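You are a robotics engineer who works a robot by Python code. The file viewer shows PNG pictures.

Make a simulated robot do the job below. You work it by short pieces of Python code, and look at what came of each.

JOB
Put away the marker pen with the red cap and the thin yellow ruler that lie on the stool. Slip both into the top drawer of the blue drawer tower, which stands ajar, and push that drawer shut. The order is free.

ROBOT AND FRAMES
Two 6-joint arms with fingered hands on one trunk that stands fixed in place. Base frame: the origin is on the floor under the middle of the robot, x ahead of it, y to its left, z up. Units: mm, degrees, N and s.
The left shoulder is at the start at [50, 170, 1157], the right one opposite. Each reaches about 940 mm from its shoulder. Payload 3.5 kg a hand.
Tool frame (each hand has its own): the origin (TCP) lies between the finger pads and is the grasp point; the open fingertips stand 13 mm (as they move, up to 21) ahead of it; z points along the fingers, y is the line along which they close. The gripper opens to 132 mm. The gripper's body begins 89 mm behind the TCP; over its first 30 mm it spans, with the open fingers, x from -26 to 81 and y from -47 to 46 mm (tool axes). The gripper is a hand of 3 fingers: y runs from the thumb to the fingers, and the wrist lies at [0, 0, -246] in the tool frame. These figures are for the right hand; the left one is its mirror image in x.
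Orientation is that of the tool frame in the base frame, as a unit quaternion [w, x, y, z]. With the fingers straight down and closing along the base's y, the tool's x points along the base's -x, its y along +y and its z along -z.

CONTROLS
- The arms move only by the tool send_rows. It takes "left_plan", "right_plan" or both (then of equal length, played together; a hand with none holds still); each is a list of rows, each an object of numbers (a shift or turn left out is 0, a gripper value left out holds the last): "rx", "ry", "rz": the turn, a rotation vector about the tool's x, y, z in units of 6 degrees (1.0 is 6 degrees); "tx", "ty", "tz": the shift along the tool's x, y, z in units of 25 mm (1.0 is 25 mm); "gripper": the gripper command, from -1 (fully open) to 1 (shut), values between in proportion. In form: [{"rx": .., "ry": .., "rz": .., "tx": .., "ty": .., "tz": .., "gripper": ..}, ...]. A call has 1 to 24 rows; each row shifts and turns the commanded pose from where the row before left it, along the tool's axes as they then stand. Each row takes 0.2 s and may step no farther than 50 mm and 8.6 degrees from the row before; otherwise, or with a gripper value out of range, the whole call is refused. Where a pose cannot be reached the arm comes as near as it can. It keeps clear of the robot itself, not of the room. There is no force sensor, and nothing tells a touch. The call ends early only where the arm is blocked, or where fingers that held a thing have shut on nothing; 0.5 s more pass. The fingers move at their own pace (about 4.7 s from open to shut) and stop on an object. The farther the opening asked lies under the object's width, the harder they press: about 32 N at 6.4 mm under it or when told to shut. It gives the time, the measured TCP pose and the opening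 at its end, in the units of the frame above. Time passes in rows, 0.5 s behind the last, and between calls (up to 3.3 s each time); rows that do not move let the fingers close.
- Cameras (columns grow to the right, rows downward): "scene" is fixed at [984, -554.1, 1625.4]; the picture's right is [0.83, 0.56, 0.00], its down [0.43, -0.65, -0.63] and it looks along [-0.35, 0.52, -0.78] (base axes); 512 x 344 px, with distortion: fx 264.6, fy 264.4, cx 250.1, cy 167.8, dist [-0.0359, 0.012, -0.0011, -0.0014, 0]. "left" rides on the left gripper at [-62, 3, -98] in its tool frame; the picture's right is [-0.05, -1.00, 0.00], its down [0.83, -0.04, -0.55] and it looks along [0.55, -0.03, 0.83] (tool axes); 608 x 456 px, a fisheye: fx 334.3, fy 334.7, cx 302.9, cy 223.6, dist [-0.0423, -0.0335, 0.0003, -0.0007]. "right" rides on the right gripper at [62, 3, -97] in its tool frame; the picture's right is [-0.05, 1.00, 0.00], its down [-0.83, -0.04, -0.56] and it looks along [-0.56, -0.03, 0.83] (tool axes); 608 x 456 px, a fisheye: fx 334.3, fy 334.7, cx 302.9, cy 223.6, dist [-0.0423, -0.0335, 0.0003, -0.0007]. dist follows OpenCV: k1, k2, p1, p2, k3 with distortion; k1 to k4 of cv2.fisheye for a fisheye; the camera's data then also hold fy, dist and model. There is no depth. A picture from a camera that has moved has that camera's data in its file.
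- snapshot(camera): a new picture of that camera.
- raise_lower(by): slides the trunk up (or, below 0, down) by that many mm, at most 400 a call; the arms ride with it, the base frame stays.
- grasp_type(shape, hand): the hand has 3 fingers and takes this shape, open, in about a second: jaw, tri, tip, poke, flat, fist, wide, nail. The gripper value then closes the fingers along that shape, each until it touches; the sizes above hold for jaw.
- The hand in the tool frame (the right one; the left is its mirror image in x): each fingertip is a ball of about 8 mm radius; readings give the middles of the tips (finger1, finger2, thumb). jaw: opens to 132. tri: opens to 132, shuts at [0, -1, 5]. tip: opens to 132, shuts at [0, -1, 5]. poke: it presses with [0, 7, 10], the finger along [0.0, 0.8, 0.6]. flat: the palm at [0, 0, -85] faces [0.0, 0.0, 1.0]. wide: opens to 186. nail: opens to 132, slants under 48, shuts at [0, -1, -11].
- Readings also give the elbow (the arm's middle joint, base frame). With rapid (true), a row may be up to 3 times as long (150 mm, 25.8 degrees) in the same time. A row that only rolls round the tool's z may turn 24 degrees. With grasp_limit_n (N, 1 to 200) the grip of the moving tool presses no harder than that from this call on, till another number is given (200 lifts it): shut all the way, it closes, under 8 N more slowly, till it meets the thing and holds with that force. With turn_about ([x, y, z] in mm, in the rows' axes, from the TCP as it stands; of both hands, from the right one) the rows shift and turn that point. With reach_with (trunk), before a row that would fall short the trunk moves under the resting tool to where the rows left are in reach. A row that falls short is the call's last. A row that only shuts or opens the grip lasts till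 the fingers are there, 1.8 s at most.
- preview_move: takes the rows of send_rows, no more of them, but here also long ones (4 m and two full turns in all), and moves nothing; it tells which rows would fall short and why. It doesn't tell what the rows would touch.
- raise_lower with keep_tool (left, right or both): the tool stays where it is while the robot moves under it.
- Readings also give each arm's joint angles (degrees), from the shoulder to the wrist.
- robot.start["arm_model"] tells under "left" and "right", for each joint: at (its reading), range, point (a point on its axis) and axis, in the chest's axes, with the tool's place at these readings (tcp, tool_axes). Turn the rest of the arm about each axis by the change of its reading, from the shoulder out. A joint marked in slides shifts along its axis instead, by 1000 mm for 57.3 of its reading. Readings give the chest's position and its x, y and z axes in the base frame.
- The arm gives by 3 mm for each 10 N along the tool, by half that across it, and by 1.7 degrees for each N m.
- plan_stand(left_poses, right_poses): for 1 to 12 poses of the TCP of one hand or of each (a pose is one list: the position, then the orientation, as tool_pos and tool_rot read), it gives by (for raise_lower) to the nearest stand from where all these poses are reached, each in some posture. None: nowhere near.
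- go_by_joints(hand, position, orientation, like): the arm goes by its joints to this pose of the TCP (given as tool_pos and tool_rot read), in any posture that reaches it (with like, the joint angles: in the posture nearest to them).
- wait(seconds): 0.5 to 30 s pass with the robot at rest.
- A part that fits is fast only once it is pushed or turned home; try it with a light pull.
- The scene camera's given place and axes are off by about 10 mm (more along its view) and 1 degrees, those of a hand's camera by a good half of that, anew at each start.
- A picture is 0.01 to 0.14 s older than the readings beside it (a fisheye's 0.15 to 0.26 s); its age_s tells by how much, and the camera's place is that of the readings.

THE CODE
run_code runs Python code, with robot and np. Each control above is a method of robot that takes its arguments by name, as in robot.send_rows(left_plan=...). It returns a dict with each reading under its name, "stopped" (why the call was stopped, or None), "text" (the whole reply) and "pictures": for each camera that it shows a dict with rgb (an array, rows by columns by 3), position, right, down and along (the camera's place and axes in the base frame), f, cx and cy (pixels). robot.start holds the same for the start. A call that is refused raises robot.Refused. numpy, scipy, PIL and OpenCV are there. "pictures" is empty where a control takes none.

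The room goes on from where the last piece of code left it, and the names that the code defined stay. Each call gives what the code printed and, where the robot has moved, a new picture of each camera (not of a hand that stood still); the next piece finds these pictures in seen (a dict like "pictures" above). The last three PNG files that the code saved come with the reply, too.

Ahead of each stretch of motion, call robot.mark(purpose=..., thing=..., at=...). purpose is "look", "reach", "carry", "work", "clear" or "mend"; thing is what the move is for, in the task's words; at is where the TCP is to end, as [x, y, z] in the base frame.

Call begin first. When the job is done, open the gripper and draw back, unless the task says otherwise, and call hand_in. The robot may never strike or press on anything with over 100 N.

Request:
begin()

```text
The code runs in /workdir/runs/start0.
time: 0.0
left_tool_pos: [573.6, 347.2, 1164.4]
left_tool_rot: [-0.001, 0.0, 1.0, 0.0]
left_width: 132.1
left_shape: jaw
left_fingertips: [[-11.9, 73.7, 5.1], [12.0, 74.3, 5.0], [-0.6, -75.3, 3.7]]
left_joint angles: [18.8, 114.9, 0.0, 10.8, 0.0, -114.9, 71.2]
left_elbow: [484.9, 321.5, 1372.1]
right_tool_pos: [545.3, -124.4, 1040.9]
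right_tool_rot: [-0.001, -0.001, 1.0, -0.001]
right_width: 132.1
right_shape: jaw
right_fingertips: [[12.4, 74.5, 5.1], [-12.4, 74.4, 5.3], [0.0, -75.3, 4.2]]
right_joint angles: [-5.3, 104.9, 0.0, 5.3, 0.0, -104.9, -84.7]
right_elbow: [449.3, -132.8, 1263.3]
trunk travel left (down, up): [-642.0, 68.0]
chest position: [1.0, 0.7, 1156.5]
chest axes: [[1.0, 0.0, -0.0009], [0.0, 1.0, -0.0003], [0.0009, 0.0003, 1.0]]
at 0 s; pictures: scene, right, left
```

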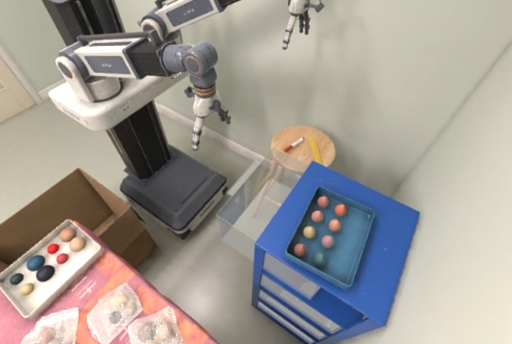

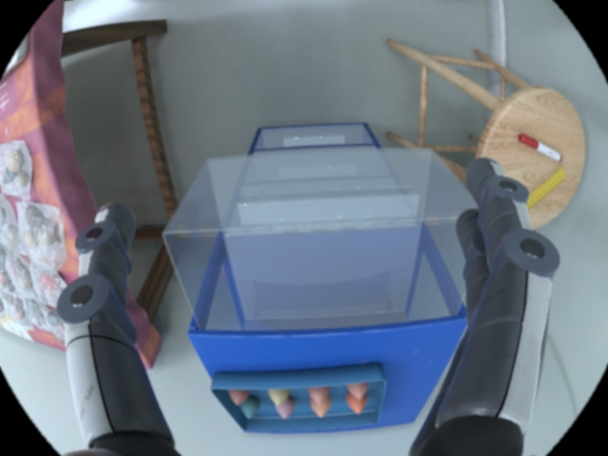

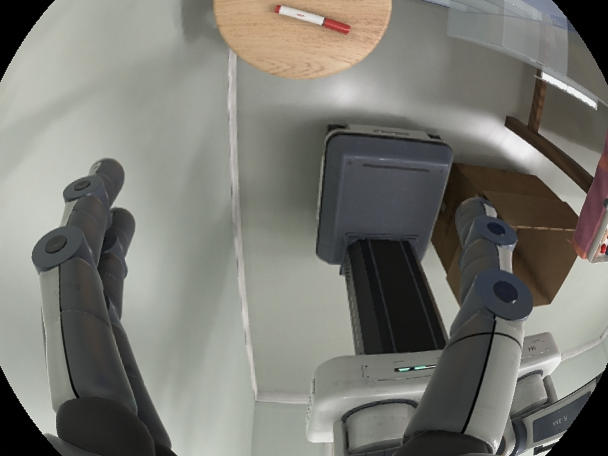

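```python
import numpy as np, cv2, json
from PIL import Image
from scipy.spatial.transform import Rotation as Rot
S=robot.start
print(S.keys())
for k,p in S['pictures'].items():
    print(k,{a:(b if a!='rgb' else b.shape) for a,b in p.items()})
print(json.dumps(S['arm_model']))
def save(p,name,s=3,crop=None):
    im=Image.fromarray(p['rgb'] if isinstance(p,dict) else p)
    if crop: im=im.crop(crop)
    im=im.resize((int(im.width*s),int(im.height*s)),Image.LANCZOS); im.save(name)
P0=S['pictures']
save(P0['scene'],'scene.png',5,(200,100,440,344))
save(P0['right'],'right.png',2.5)
save(P0['left'],'left.png',2.5)
```

```text
dict_keys(['stopped', 'text', 'time', 'left_tool_pos', 'left_tool_rot', 'left_width', 'left_shape', 'left_fingertips', 'left_joint angles', 'left_elbow', 'right_tool_pos', 'right_tool_rot', 'right_width', 'right_shape', 'right_fingertips', 'right_joint angles', 'right_elbow', 'trunk travel left (down, up)', 'chest position', 'chest axes', 'pictures', 'arm_model'])
scene {'position': array([ 984. , -554.1, 1625.4]), 'right': array([0.8308, 0.5565, 0.    ]), 'down': array([ 0.4341, -0.6481, -0.6257]), 'along': array([-0.3482,  0.5198, -0.7801]), 'f': 264.6, 'cx': 250.1, 'cy': 167.8, 'fy': 264.4, 'dist': array([-0.0359,  0.012 , -0.0011, -0.0014,  0.    ]), 'model': 'radial', 'age_s': 0.062, 'rgb': (344, 512, 3)}
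right {'position': array([ 481.7, -120.4, 1139.9]), 'right': array([5.090e-02, 9.987e-01, 7.000e-04]), 'down': array([ 0.8313, -0.0427,  0.5541]), 'along': array([ 0.5534, -0.0276, -0.8325]), 'f': 334.3, 'cx': 302.9, 'cy': 223.6, 'fy': 334.7, 'dist': array([-0.0423, -0.0335,  0.0003, -0.0007]), 'model': 'fisheye', 'age_s': 0.213, 'rgb': (456, 608, 3)}
left {'position': array([ 634.7,  351.6, 1262.5]), 'right': array([ 0.0518, -0.9986, -0.0016]), 'down': array([-0.8305, -0.044 ,  0.5552]), 'along': array([-0.5546, -0.0274, -0.8317]), 'f': 334.3, 'cx': 302.9, 'cy': 223.6, 'fy': 334.7, 'dist': array([-0.0423, -0.0335,  0.0003, -0.0007]), 'model': 'fisheye', 'age_s': 0.225, 'rgb': (456, 608, 3)}
{"left": {"at": [18.8, 114.9, 0.0, 10.78, 0.0, -114.9, 71.2], "range": [[-107.0, 107.0], [38.0, 138.0], [0.0, 0.0], [0.0, 16.0], [-164.0, 164.0], [-115.0, 115.0], [-172.0, 172.0]], "point": [[49.0, 169.7, -129.2], [48.9, 169.7, 0.8], [306.4, 257.3, 127.4], [485.0, 318.2, 215.2], [485.0, 318.2, 215.2], [570.9, 347.4, 257.4], [570.9, 347.4, 192.4]], "axis": [[-0.0009, -0.0003, 1.0], [0.3223, -0.9466, 0.0], [0.0, 0.0, 0.0], [0.8583, 0.2922, 0.4219], [-0.8583, -0.2922, -0.4219], [0.3223, -0.9466, 0.0], [-0.001, -0.0003, 1.0]], "slides": [false, false, false, true, false, false, false], "tcp": [571.1, 347.5, 11.1], "tool_axes": [[-1.0, 0.0, -0.001], [0.0, 1.0, 0.0003], [0.001, 0.0003, -1.0]]}, "right": {"at": [-5.26, 104.85, 0.0, 5.32, 0.0, -104.86, -84.74], "range": [[-107.0, 107.0], [38.0, 138.0], [0.0, 0.0], [0.0, 16.0], [-164.0, 164.0], [-115.0, 115.0], [-172.0, 172.0]], "point": [[49.0, -170.3, -129.3], [48.9, -170.3, 0.7], [337.6, -143.8, 77.9], [446.1, -133.8, 106.9], [446.1, -133.8, 106.9], [542.4, -124.9, 132.7], [542.4, -124.9, 67.7]], "axis": [[0.0009, 0.0003, -1.0], [0.0917, -0.9958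, -0.0002], [0.0, 0.0, 0.0], [0.9623, 0.0886, 0.2573], [0.9623, 0.0886, 0.2573], [0.0917, -0.9958, -0.0002], [0.0009, 0.0003, -1.0]], "slides": [false, false, false, true, false, false, false], "tcp": [542.6, -124.9, -113.7], "tool_axes": [[-1.0, 0.0, -0.0009], [0.0, 1.0, 0.0003], [0.0009, 0.0003, -1.0]]}}
at 0 s; pictures: scene.png, right.png, left.png
```

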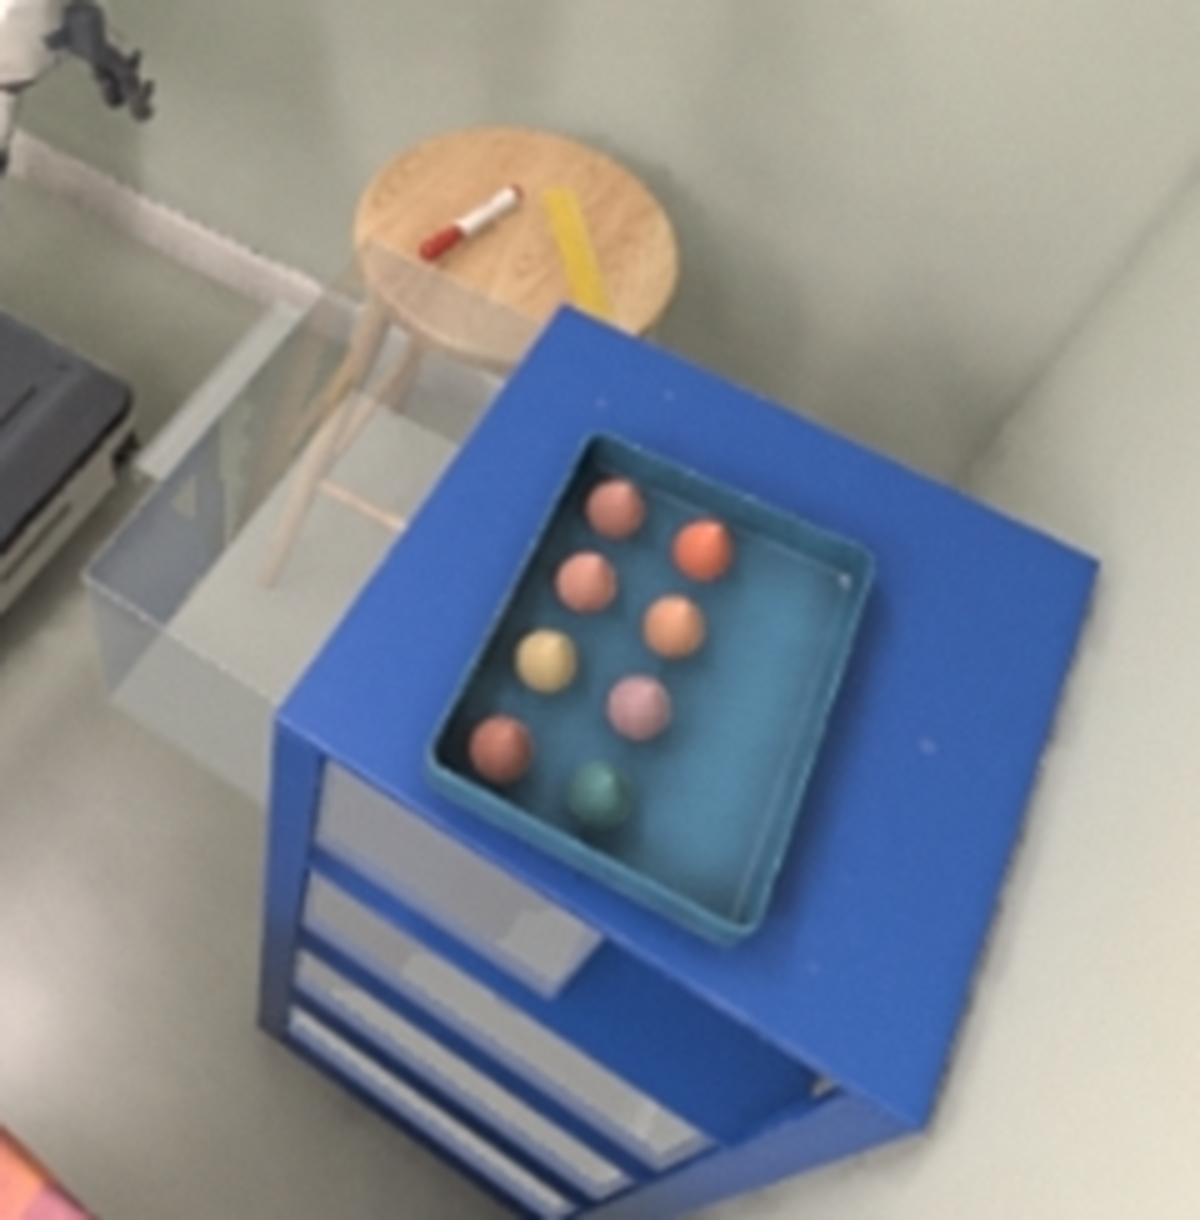

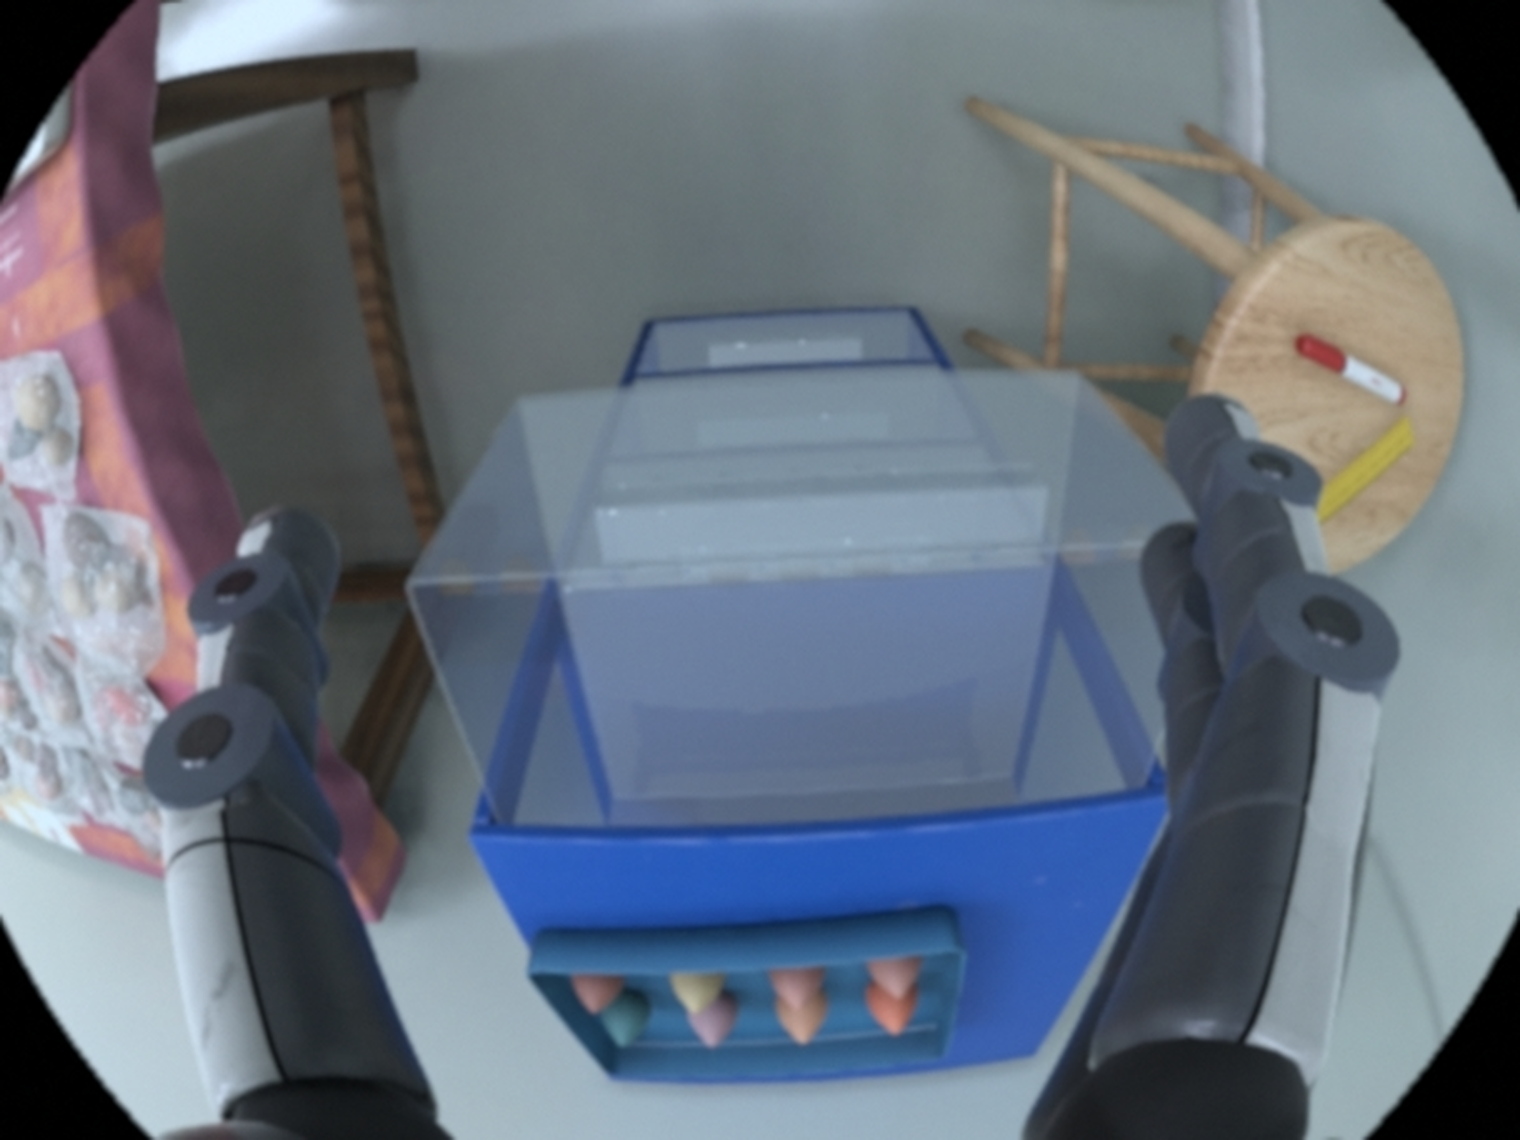

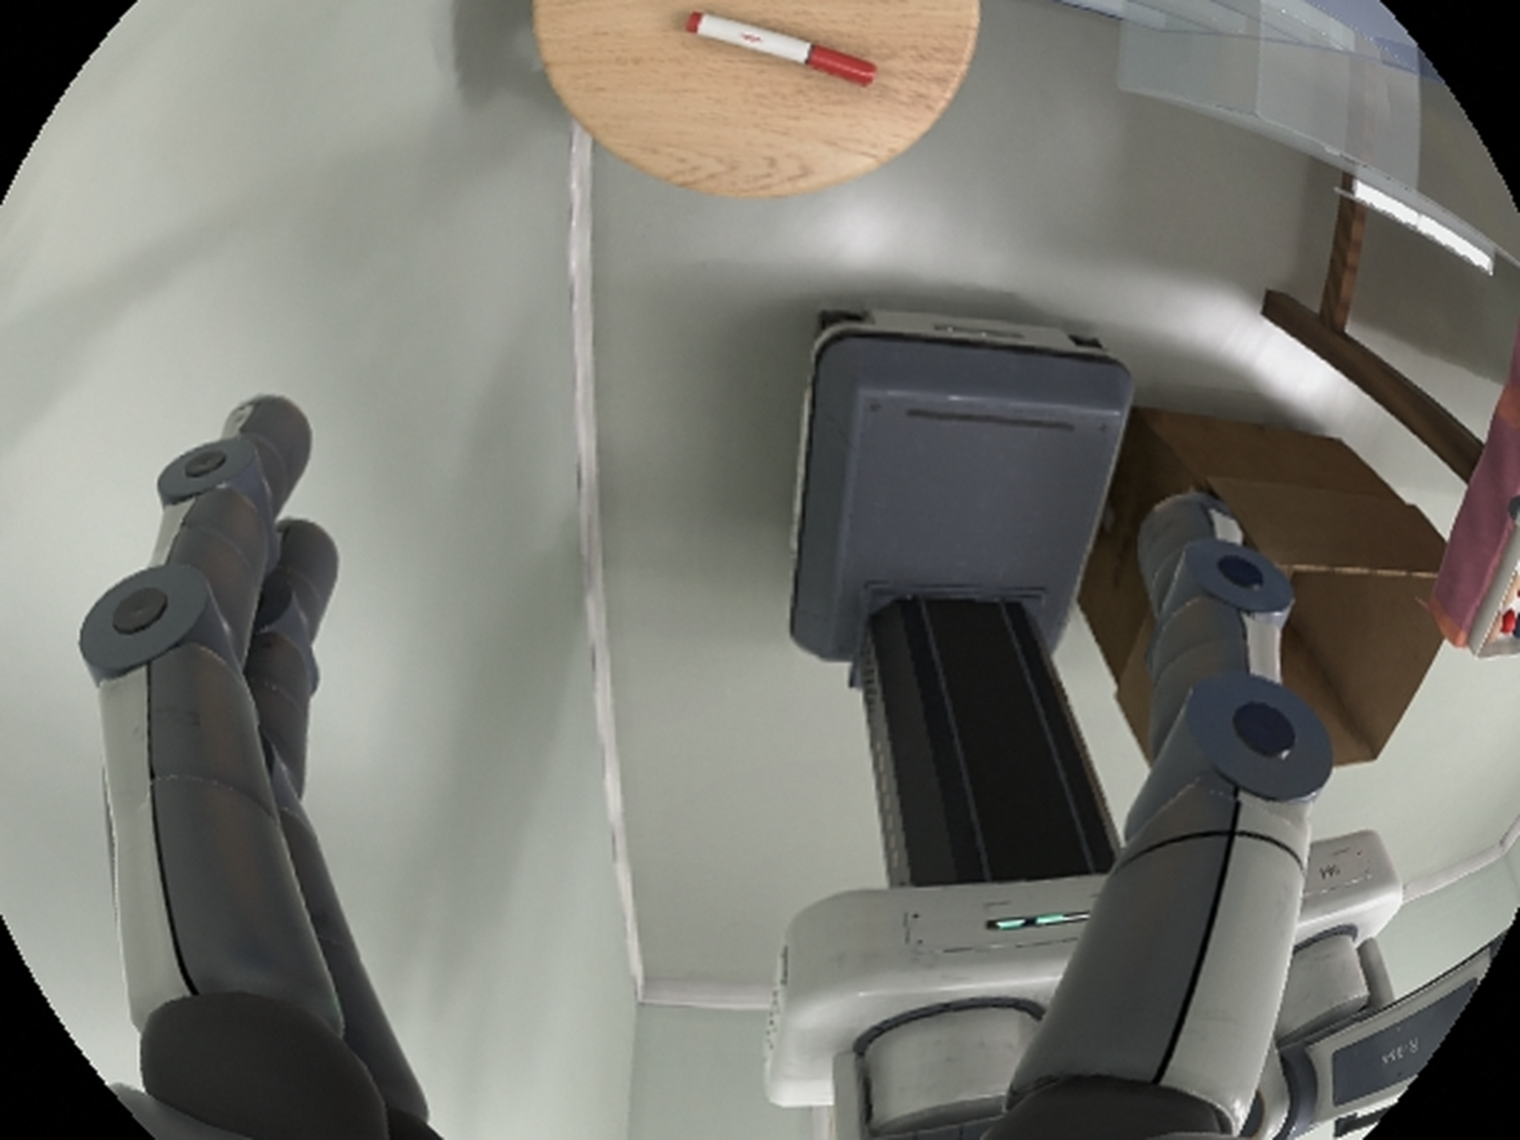

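```python
def Kmat(p): return np.array([[p['f'],0,p['cx']],[0,p['fy'],p['cy']],[0,0,1.]])
def Rcam(p):
    R=np.array([p['right'],p['down'],p['along']],float).T
    u,s,vt=np.linalg.svd(R); return u@vt
def ray(p,uv):
    pt=np.array([[uv]],float)
    if p['model']=='fisheye': n=cv2.fisheye.undistortPoints(pt,Kmat(p),np.array(p['dist'],float))
    else: n=cv2.undistortPoints(pt,Kmat(p),np.array(p['dist'],float))
    d=Rcam(p)@np.array([*n[0,0],1.]); return np.array(p['position'],float),d/np.linalg.norm(d)
def proj(p,X):
    X=np.atleast_2d(np.array(X,float)); c=(X-p['position'])@Rcam(p)
    if p['model']=='fisheye': uv,_=cv2.fisheye.projectPoints(c.reshape(-1,1,3),np.zeros(3),np.zeros(3),Kmat(p),np.array(p['dist'],float))
    else: uv,_=cv2.projectPoints(c.reshape(-1,1,3),np.zeros(3),np.zeros(3),Kmat(p),np.array(p['dist'],float))
    return uv.reshape(-1,2)
def tri(*obs):
    A=np.zeros((3,3));b=np.zeros(3);rs=[ray(p,uv) for p,uv in obs]
    for o,d in rs:
        M=np.eye(3)-np.outer(d,d);A+=M;b+=M@o
    X=np.linalg.solve(A,b)
    return X.round(1),[round(float(np.linalg.norm(np.cross(X-o,d))),1) for o,d in rs]
def onz(p,uv,z):
    o,d=ray(p,uv); return o+d*(z-o[2])/d[2]
def px(u,v,s,o=(0,0)): return ((u+.5)/s-.5+o[0],(v+.5)/s-.5+o[1])
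sc=lambda u,v:(P0['scene'],px(u,v,5,(200,100)))
rr=lambda u,v:(P0['right'],px(u,v,2.5))
ll=lambda u,v:(P0['left'],px(u,v,2.5))
print('cap',tri(sc(422,254),rr(1298,343),ll(876,75)), tri(rr(1298,343),ll(876,75)))
print('tail',tri(sc(521,191),rr(1405,397),ll(687,21)),tri(rr(1405,397),ll(687,21)))
print('ruler end',tri(sc(557,189),rr(1411,431)))
print('tower front right',tri(sc(277,714),rr(472,834)))
print('tower front left',tri(sc(566,304),rr(1168,792)))
print('tower back left',tri(sc(1099,564),rr(1035,1053)))
print('tower back right',tri(sc(922,1130),rr(612,1079)))
print('drawer front right top',tri(sc(85,577),rr(408,584)))
print('drawer front right bottom',tri(sc(110,700),rr(520,398)))
print('handle right',tri(sc(140,465),rr(596,510)))
save(P0['right'],'right.png',8,(460,70,608,240))
save(P0['scene'],'scene.png',9,(205,115,345,265))
save(P0['left'],'left.png',7,(420,0,608,140))
```

```text
cap (array([637.5, 267.9, 658.5]), [8.0, 7.4, 5.9]) (array([641.7, 269. , 644.6]), [1.4, 1.4])
tail (array([673.7, 404.8, 657.7]), [4.2, 4.4, 3.0]) (array([674.8, 405.3, 651.6]), [2.3, 2.3])
ruler end (array([702.8, 429. , 655.6]), [5.1, 5.1])
tower front right (array([ 820.3, -287.6,  883.8]), [2.4, 2.4])
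tower front left (array([824.9,  94.9, 878.1]), [5.9, 5.9])
tower back left (array([1209.6,   96. ,  875.8]), [0.5, 0.5])
tower back right (array([1206.8, -288.9,  879.7]), [0.5, 0.5])
drawer front right top (array([ 665.4, -274.9,  873.1]), [2.5, 2.5])
drawer front right bottom (array([ 664. , -273.6,  678. ]), [2.3, 2.3])
handle right (array([ 639.9, -186.4,  867.7]), [4.8, 4.8])
at 0 s; pictures: right.png, scene.png, left.png
```

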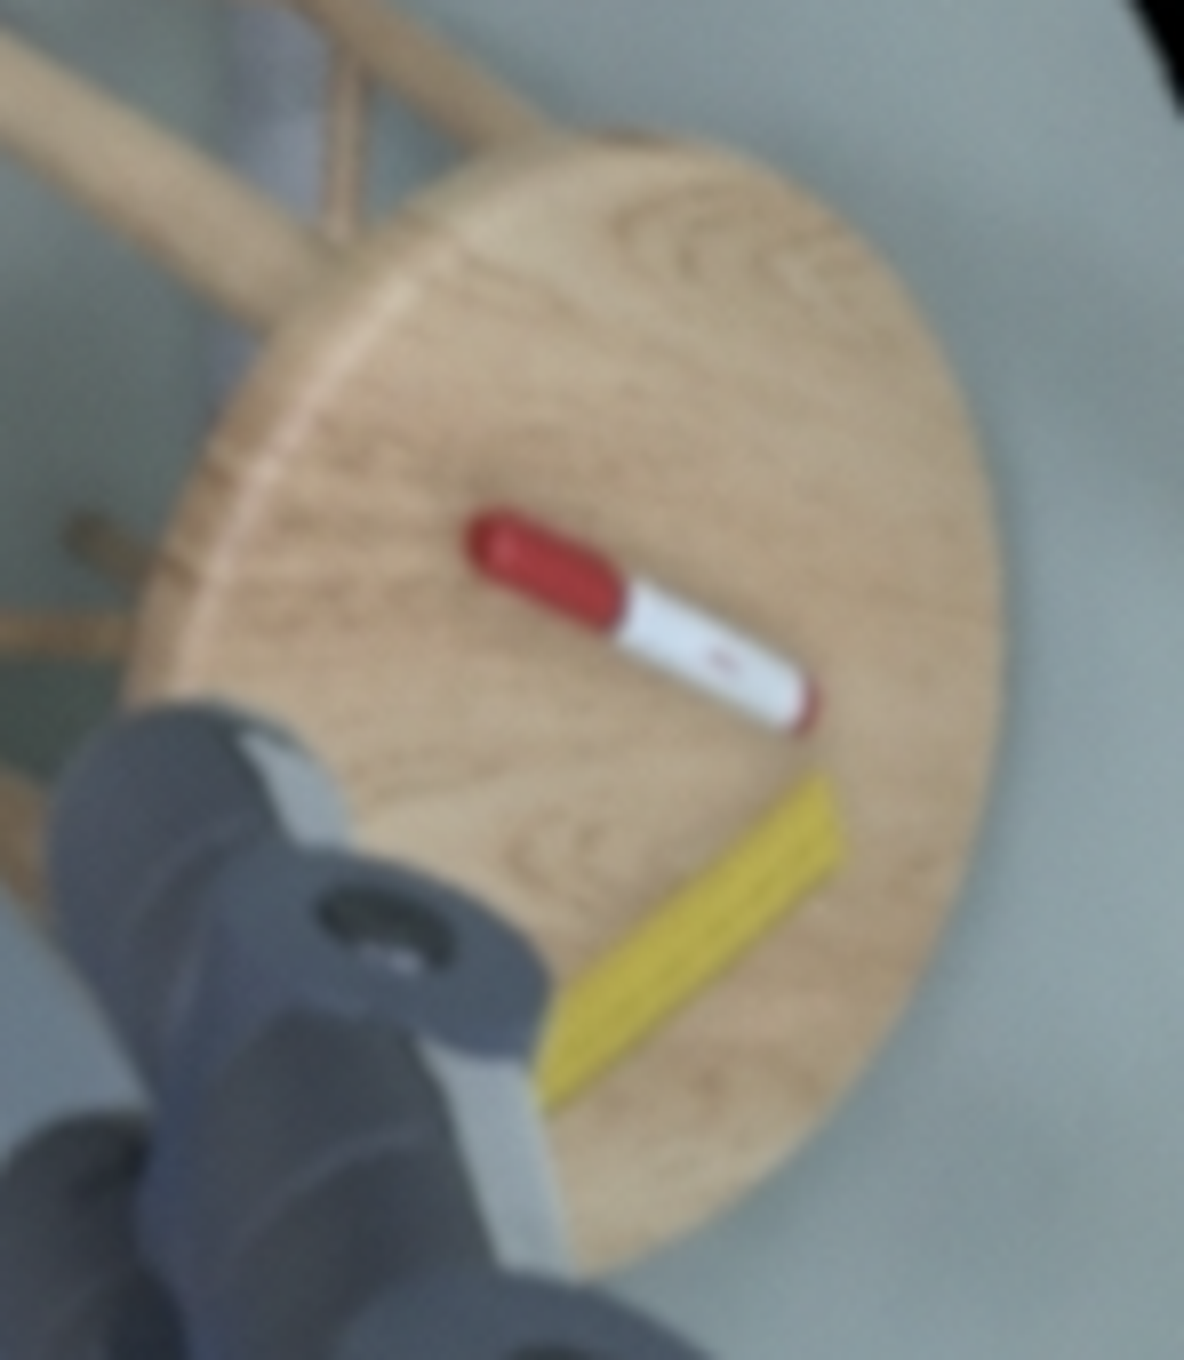

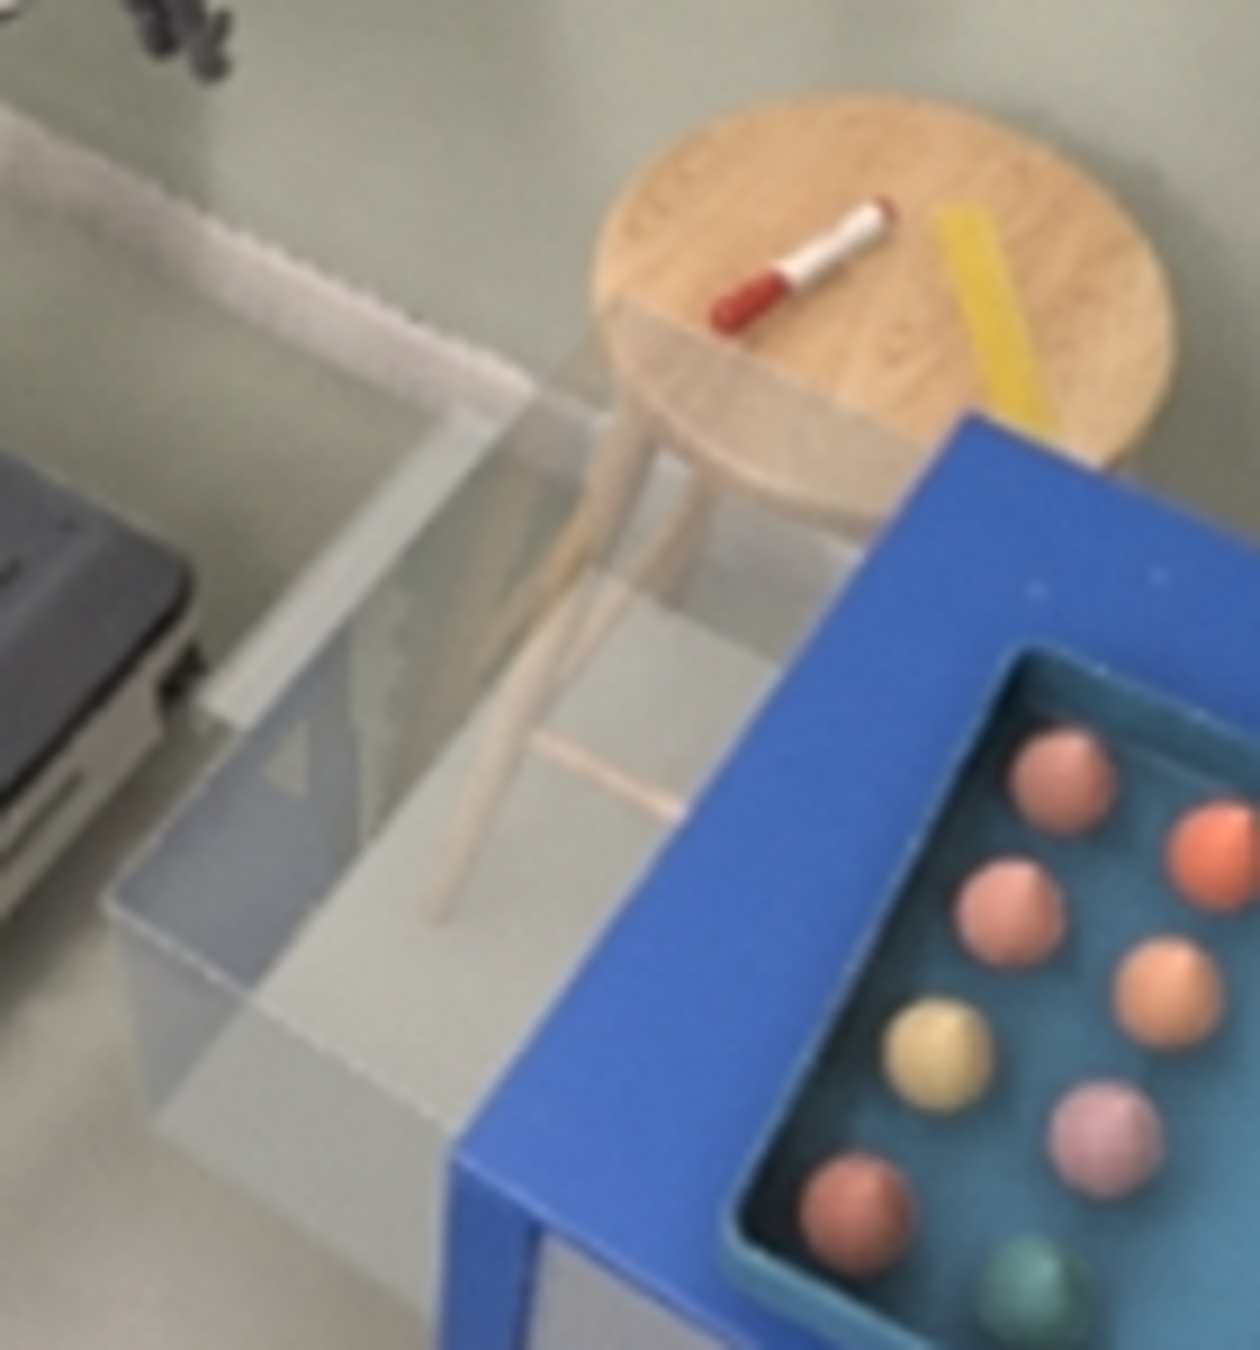

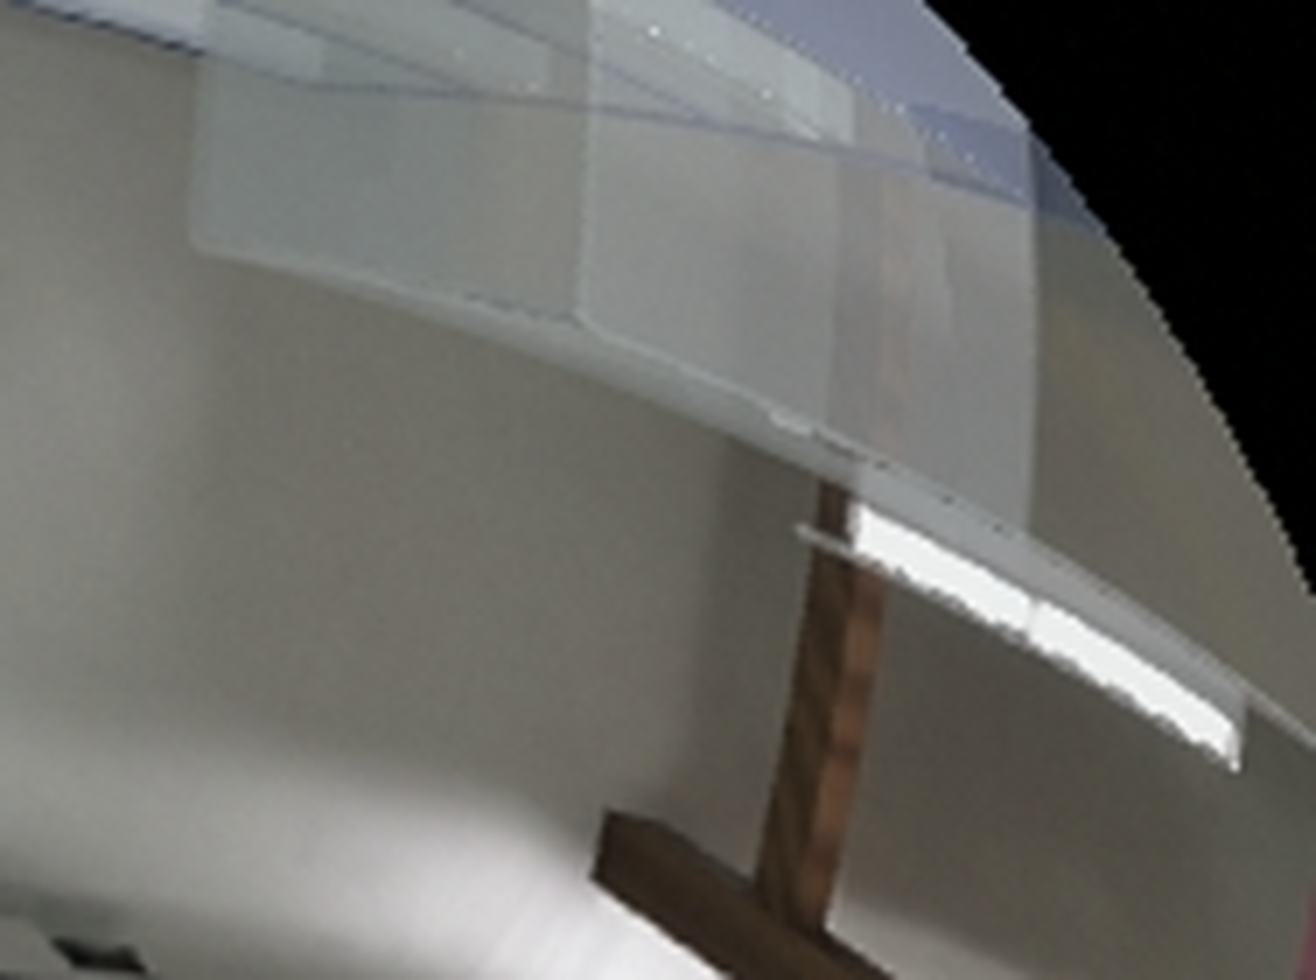

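```python
s9=lambda u,v:(P0['scene'],px(u,v,9,(205,115)))
r8=lambda u,v:(P0['right'],px(u,v,8,(460,70)))
l7=lambda u,v:(P0['left'],px(u,v,7,(420,0)))
for z in (640,650):
    print(z,'ruler scene',[onz(*s9(*q),z).round() for q in [(933,210),(988,205),(995,418),(1060,430)]])
    print(z,'ruler right',[onz(*r8(*q),z).round() for q in [(825,772),(848,855),(555,1005),(548,1112)]])
    print(z,'pen right',[onz(*r8(*q),z+9).round() for q in [(480,542),(622,605),(805,708)]])
    print(z,'pen left',[onz(*ll(*q),z+9).round() for q in [(876,75),(808,55),(687,21)]])
    print(z,'pen scene',[onz(*s9(*q),z+9).round() for q in [(722,322),(785,278),(885,210)]])
print('wall',[onz(*ll(*q),0).round() for q in [(591,150),(600,500),(645,980)]])
print('drawer top front left',tri(l7(582,320),s9(618,292)))
print('drawer bottom front left',tri(l7(195,248),rr(1078,374),s9(597,570)))
print('handle left',tri(l7(850,550),rr(1047,487)))
print('handle right',tri(l7(1238,770),rr(596,510),s9(197,700)))
print('stool',[onz(*ll(*q),645).round() for q in [(535,20),(600,145),(755,197),(900,145),(980,20)]])
save(P0['scene'],'scene.png',6,(40,0,260,170))
save(P0['scene'],'scene2.png',7,(130,0,340,70))
```

```text
640 ruler scene [array([686., 441., 640.]), array([711., 463., 640.]), array([785., 315., 640.]), array([818., 327., 640.])]
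640 ruler right [array([695., 428., 640.]), array([719., 449., 640.]), array([767., 337., 640.]), array([800., 346., 640.])]
640 pen right [array([640., 268., 649.]), array([651., 320., 649.]), array([673., 403., 649.])]
640 pen left [array([643., 269., 649.]), array([654., 318., 649.]), array([677., 405., 649.])]
640 pen scene [array([630., 286., 649.]), array([643., 336., 649.]), array([666., 416., 649.])]
650 ruler scene [array([689., 431., 650.]), array([714., 452., 650.]), array([787., 306., 650.]), array([819., 318., 650.])]
650 ruler right [array([690., 417., 650.]), array([714., 437., 650.]), array([762., 328., 650.]), array([794., 337., 650.])]
650 pen right [array([636., 260., 659.]), array([648., 311., 659.]), array([669., 392., 659.])]
650 pen left [array([643., 270., 659.]), array([654., 319., 659.]), array([676., 404., 659.])]
650 pen scene [array([634., 278., 659.]), array([647., 326., 659.]), array([669., 406., 659.])]
wall [array([514., 597.,   0.]), array([-96., 594.,   0.]), array([-1871.,   593.,     0.])]
drawer top front left (array([665.5,  88.6, 867.8]), [2.6, 2.6])
drawer bottom front left (array([667.5,  83.7, 662.9]), [2.4, 7.5, 6.1])
handle left (array([643.6,  -8.8, 850.1]), [0.8, 0.8])
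handle right (array([ 639.4, -185.1,  862. ]), [5.6, 6.2, 4.6])
stool [array([684., 517., 645.]), array([580., 465., 645.]), array([541., 350., 645.]), array([590., 247., 645.]), array([700., 195., 645.])]
at 0 s; pictures: scene.png, scene2.png
```

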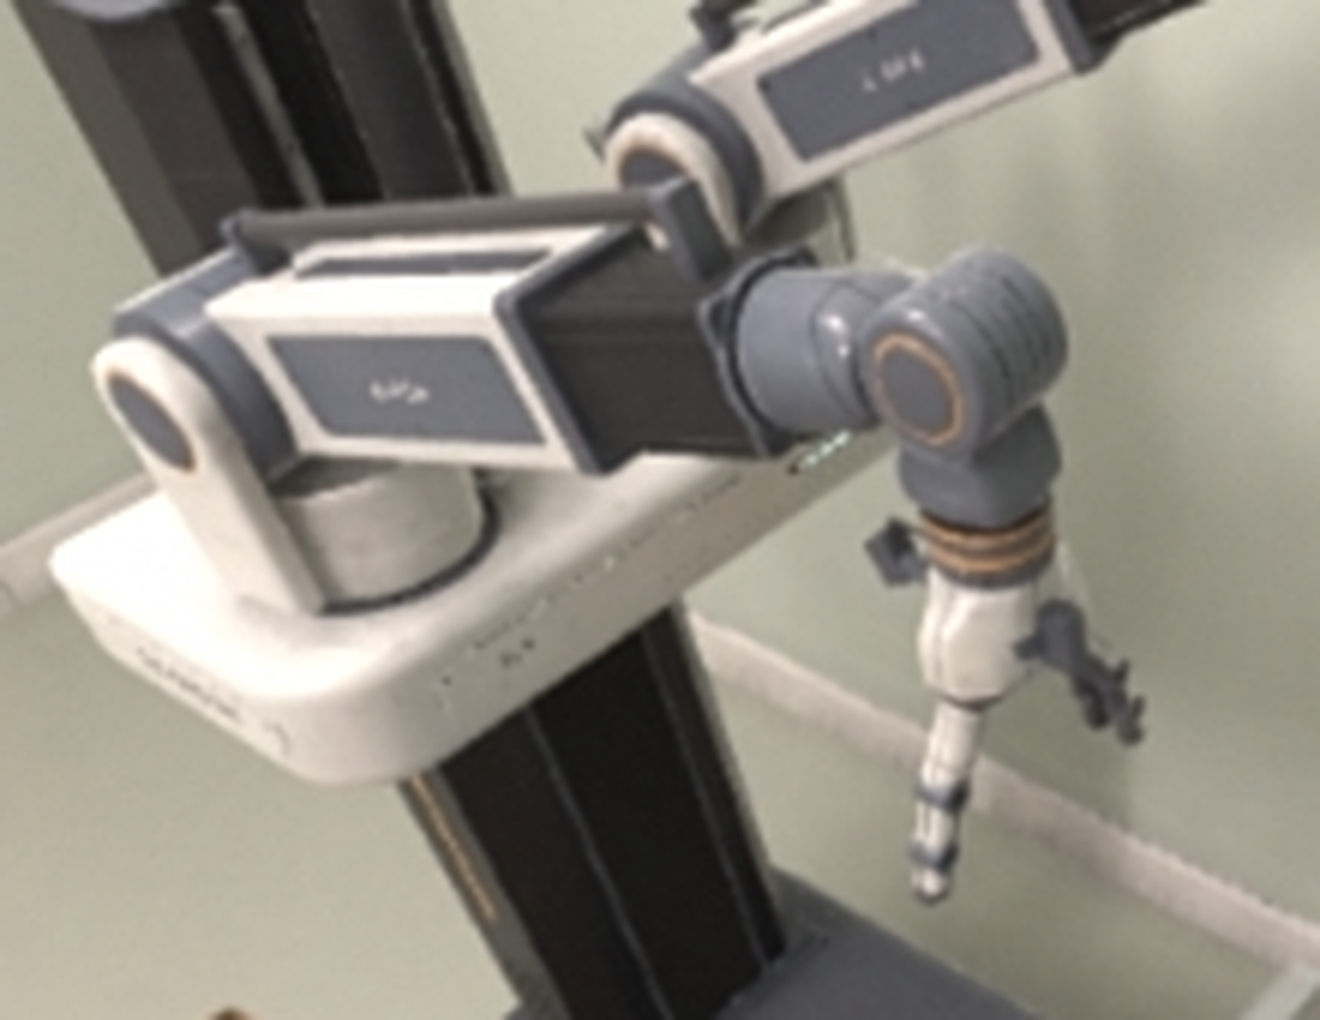

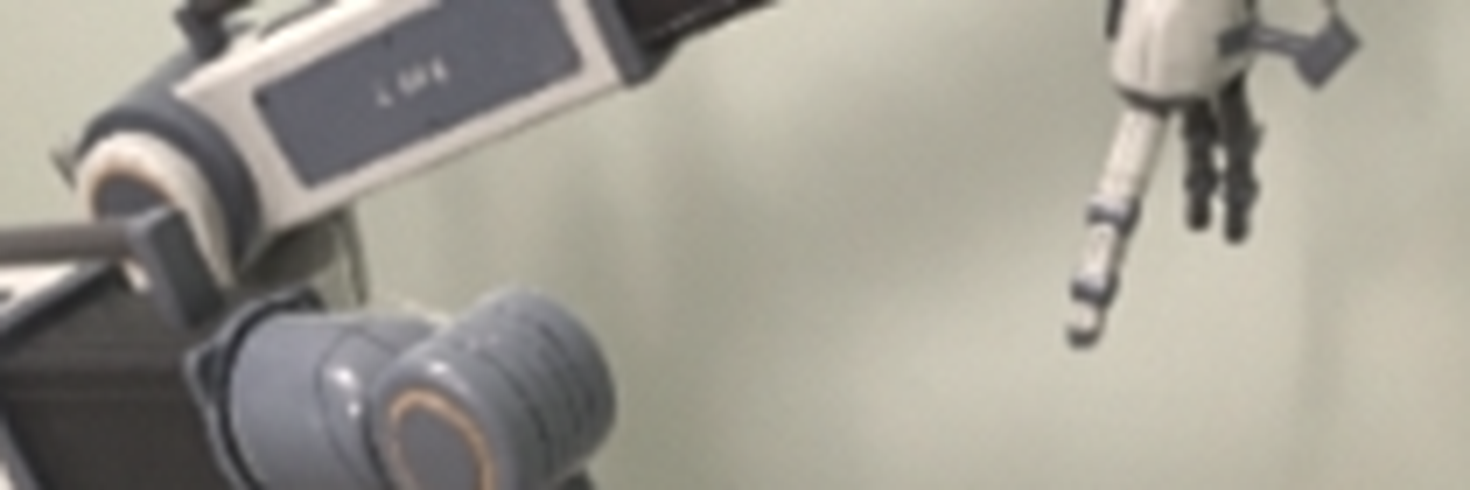

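```python
def Rq(q): return Rot.from_quat([q[1],q[2],q[3],q[0]])
def qR(R): x,y,z,w=R.as_quat(); return [float(w),float(x),float(y),float(z)]
def Rdown(xang):
    a=np.radians(xang); x=np.array([np.cos(a),np.sin(a),0]); z=np.array([0,0,-1.]); return Rot.from_matrix(np.array([x,np.cross(z,x),z]).T)
for name,p,a in [('pen',[658,335,650],76),('r0',[704,437,650],128),('r25',[719,417,650],128),('r80',[754,374,650],128),('drawer',[720,-10,690],90),('drawer',[742,-10,690],90)]:
    r=robot.plan_stand(left_poses=[p+qR(Rdown(a))]); print(name,r['text'])
```

```text
pen by: -200.0
r0 by: None
r25 by: None
r80 by: None
drawer by: None
drawer by: None
at 0 s; pictures: scene
```

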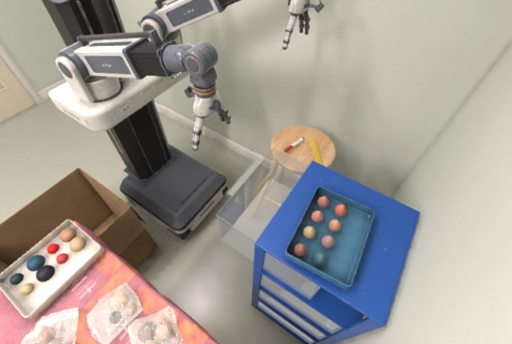

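```python
def row(p0,R0,p1,R1,g=None):
    t=R0.inv().apply(np.array(p1,float)-np.array(p0,float))/25; r=(R0.inv()*R1).as_rotvec(degrees=True)/6
    d=dict(tx=float(t[0]),ty=float(t[1]),tz=float(t[2]),rx=float(r[0]),ry=float(r[1]),rz=float(r[2]))
    if g is not None: d['gripper']=float(g)
    return d
pL=np.array(S['left_tool_pos']);RL=Rq(S['left_tool_rot'])
for d in (670,685,692,697,702,710):
    r=robot.preview_move(left_plan=[row(pL,RL,[50+d,170,911],Rdown(128))]); print(d,r['text'])
r=robot.preview_move(left_plan=[row(pL,RL,[658,335,650],Rdown(76))]); print(r['text'])
print([m for m in dir(robot) if not m.startswith('_')])
```

```text
670 every row is in reach
left fingertips at the last pose, as now bent (base frame): [[785.0, 207.0, 909.0], [770.0, 226.0, 909.0], [660.0, 124.0, 910.0]]
685 every row is in reach
left fingertips at the last pose, as now bent (base frame): [[800.0, 207.0, 909.0], [785.0, 226.0, 909.0], [675.0, 124.0, 910.0]]
692 every row is in reach
left fingertips at the last pose, as now bent (base frame): [[807.0, 207.0, 909.0], [792.0, 226.0, 909.0], [682.0, 124.0, 910.0]]
697 every row is in reach
left fingertips at the last pose, as now bent (base frame): [[812.0, 207.0, 909.0], [797.0, 226.0, 909.0], [687.0, 124.0, 910.0]]
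702 left hand would fall short: row 1 (row 1: joint 3 at its end (1 is at the shoulder); short by 6.0 mm and 1.0 degrees; no clear posture reaches the last pose from here; it does with the tool turned by [-2.0, -15.0, 0.0] degrees about the base axes; with reach_with the robot looks for a place from which the rows are in reach)
left fingertips at the last pose, as now bent (base frame): [[817.0, 207.0, 909.0], [802.0, 226.0, 909.0], [692.0, 124.0, 910.0]]
710 left hand would fall short: row 1 (row 1: joint 3 at its end (1 is at the shoulder); short by 22.0 mm and 3.0 degrees; no clear posture reaches the last pose from here; it does with the tool turned by [-2.0, -15.0, 0.0] degrees about the base axes; with reach_with the robot looks for a place from which the rows are in reach)
left fingertips at the last pose, as now bent (base frame): [[825.0, 207.0, 909.0], [810.0, 226.0, 909.0], [700.0, 124.0, 910.0]]
every row is in reach
left fingertips at the last pose, as now bent (base frame): [[727.0, 306.0, 648.0], [732.0, 329.0, 648.0], [585.0, 354.0, 649.0]]
['Refused', 'start']
at 0 s; pictures: scene
```

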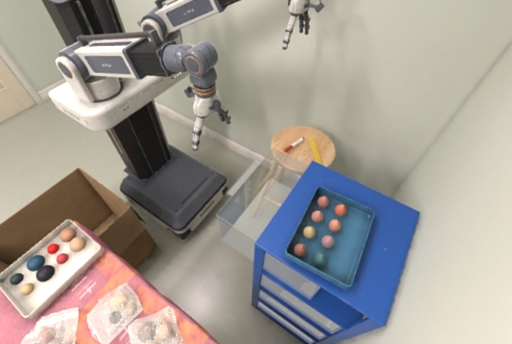

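```python
from scipy.spatial.transform import Slerp
print('table corner',onz(P0['scene'],(103,248),750).round(),onz(P0['scene'],(68,219),750).round())
G=lambda w:1-w/66.
def seg(p0,R0,p1,R1,g=None,step=40,ang=8,n=None):
    p0=np.array(p0,float);p1=np.array(p1,float)
    if n is None: n=max(1,int(np.ceil(max(np.linalg.norm(p1-p0)/step,np.degrees((R0.inv()*R1).magnitude())/ang))))
    sl=Slerp([0,1],Rot.concatenate([R0,R1]))
    return [(p0+(p1-p0)*i/n,sl(i/n),g) for i in range(1,n+1)]
def rows(p0,R0,poses):
    out=[]
    for p,R,g in poses:
        out.append(row(p0,R0,p,R,g));p0,R0=p,R
    return out
def cur(r,h='left'): return np.array(r[h+'_tool_pos'],float),Rq(r[h+'_tool_rot'])
def show(r,hs=('left',)):
    print('t',r['time'],'stopped',r['stopped'],'chest',r['chest position'])
    for h in hs:
        p,R=cur(r,h); print(h,p,'x',R.apply([1,0,0]).round(3),'z',R.apply([0,0,1]).round(3),'w',r[h+'_width'],r[h+'_fingertips'],r[h+'_joint angles'])
robot.mark(purpose='reach',thing='marker pen with the red cap',at=[656,330,648])
r=robot.grasp_type(shape='nail',hand='left'); show(r)
r=robot.raise_lower(by=-200); show(r,('left','right'))
A1=robot.snapshot(camera='left')['pictures']['left']
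p,R=cur(r)
r=robot.send_rows(left_plan=rows(p,R,seg(p,R,[640,333,830],Rdown(100),G(42)))); show(r)
```

```text
table corner [ 370. -547.  750.] [ 168. -550.  750.]
t 0.9 stopped None chest [1.0, 0.7, 1156.5]
left [ 573.8  347.  1164. ] x [-1.     0.     0.002] z [-0.002  0.    -1.   ] w 132.1 [[-11.9, 73.7, 5.1], [12.0, 74.3, 5.0], [-0.6, -75.3, 3.7]] [18.8, 114.8, 0.0, 10.8, 0.0, -114.9, 71.2]
t 3.9 stopped None chest [1.5, 1.8, 958.1]
left [573.6 347.5 966.5] x [-1.     0.     0.002] z [-0.002  0.    -1.   ] w 132.1 [[-11.9, 73.7, 5.1], [12.0, 74.3, 5.0], [-0.6, -75.3, 3.7]] [18.8, 114.8, 0.0, 10.8, 0.0, -114.8, 71.2]
right [ 544.4 -124.9  841. ] x [-1.    -0.002  0.002] z [-0.002 -0.002 -1.   ] w 132.1 [[12.4, 74.5, 5.1], [-12.4, 74.4, 5.3], [0.0, -75.3, 4.2]] [-5.2, 104.8, 0.0, 5.3, 0.0, -104.8, -84.8]
t 7.1 stopped None chest [1.5, 1.7, 958.1]
left [638.6 333.6 830.8] x [-0.176  0.984  0.004] z [ 0.004  0.005 -1.   ] w 40.4 [[-12.7, 27.8, -10.4], [12.1, 27.1, -11.1], [-0.8, -29.8, -11.8]] [15.5, 101.1, 0.0, 11.6, -0.2, -100.9, -5.4]
at 7 s; pictures: scene, right, left
```

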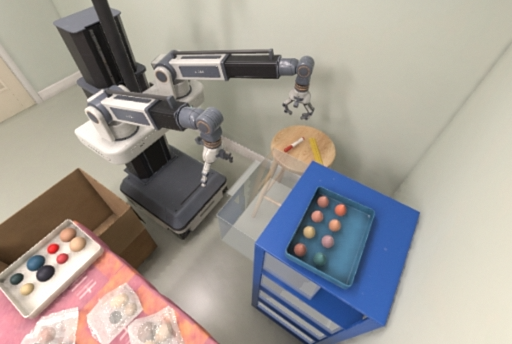

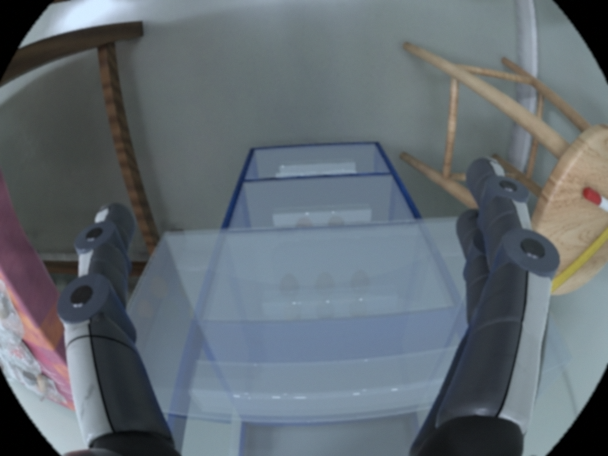

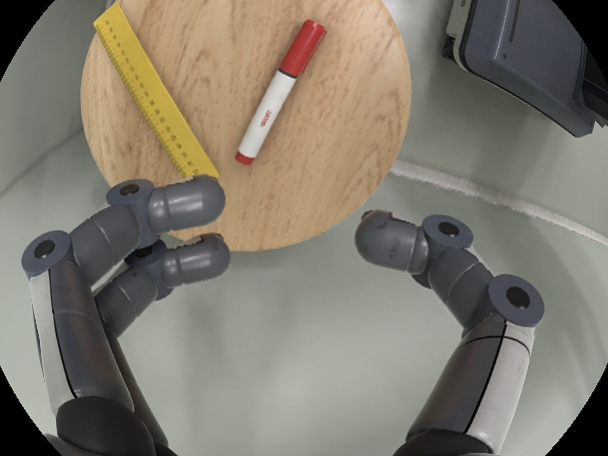

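```python
last=r
P1=dict(seen); A2=robot.snapshot(camera='left')['pictures']['left']
save(A1,'a1.png',4,(130,0,480,130))
save(A2,'a2.png',4,(70,0,470,300))
save(P0['left'],'a0.png',8,(210,0,400,85))
```

```text
at 7 s; pictures: a1.png, a2.png, a0.png
```

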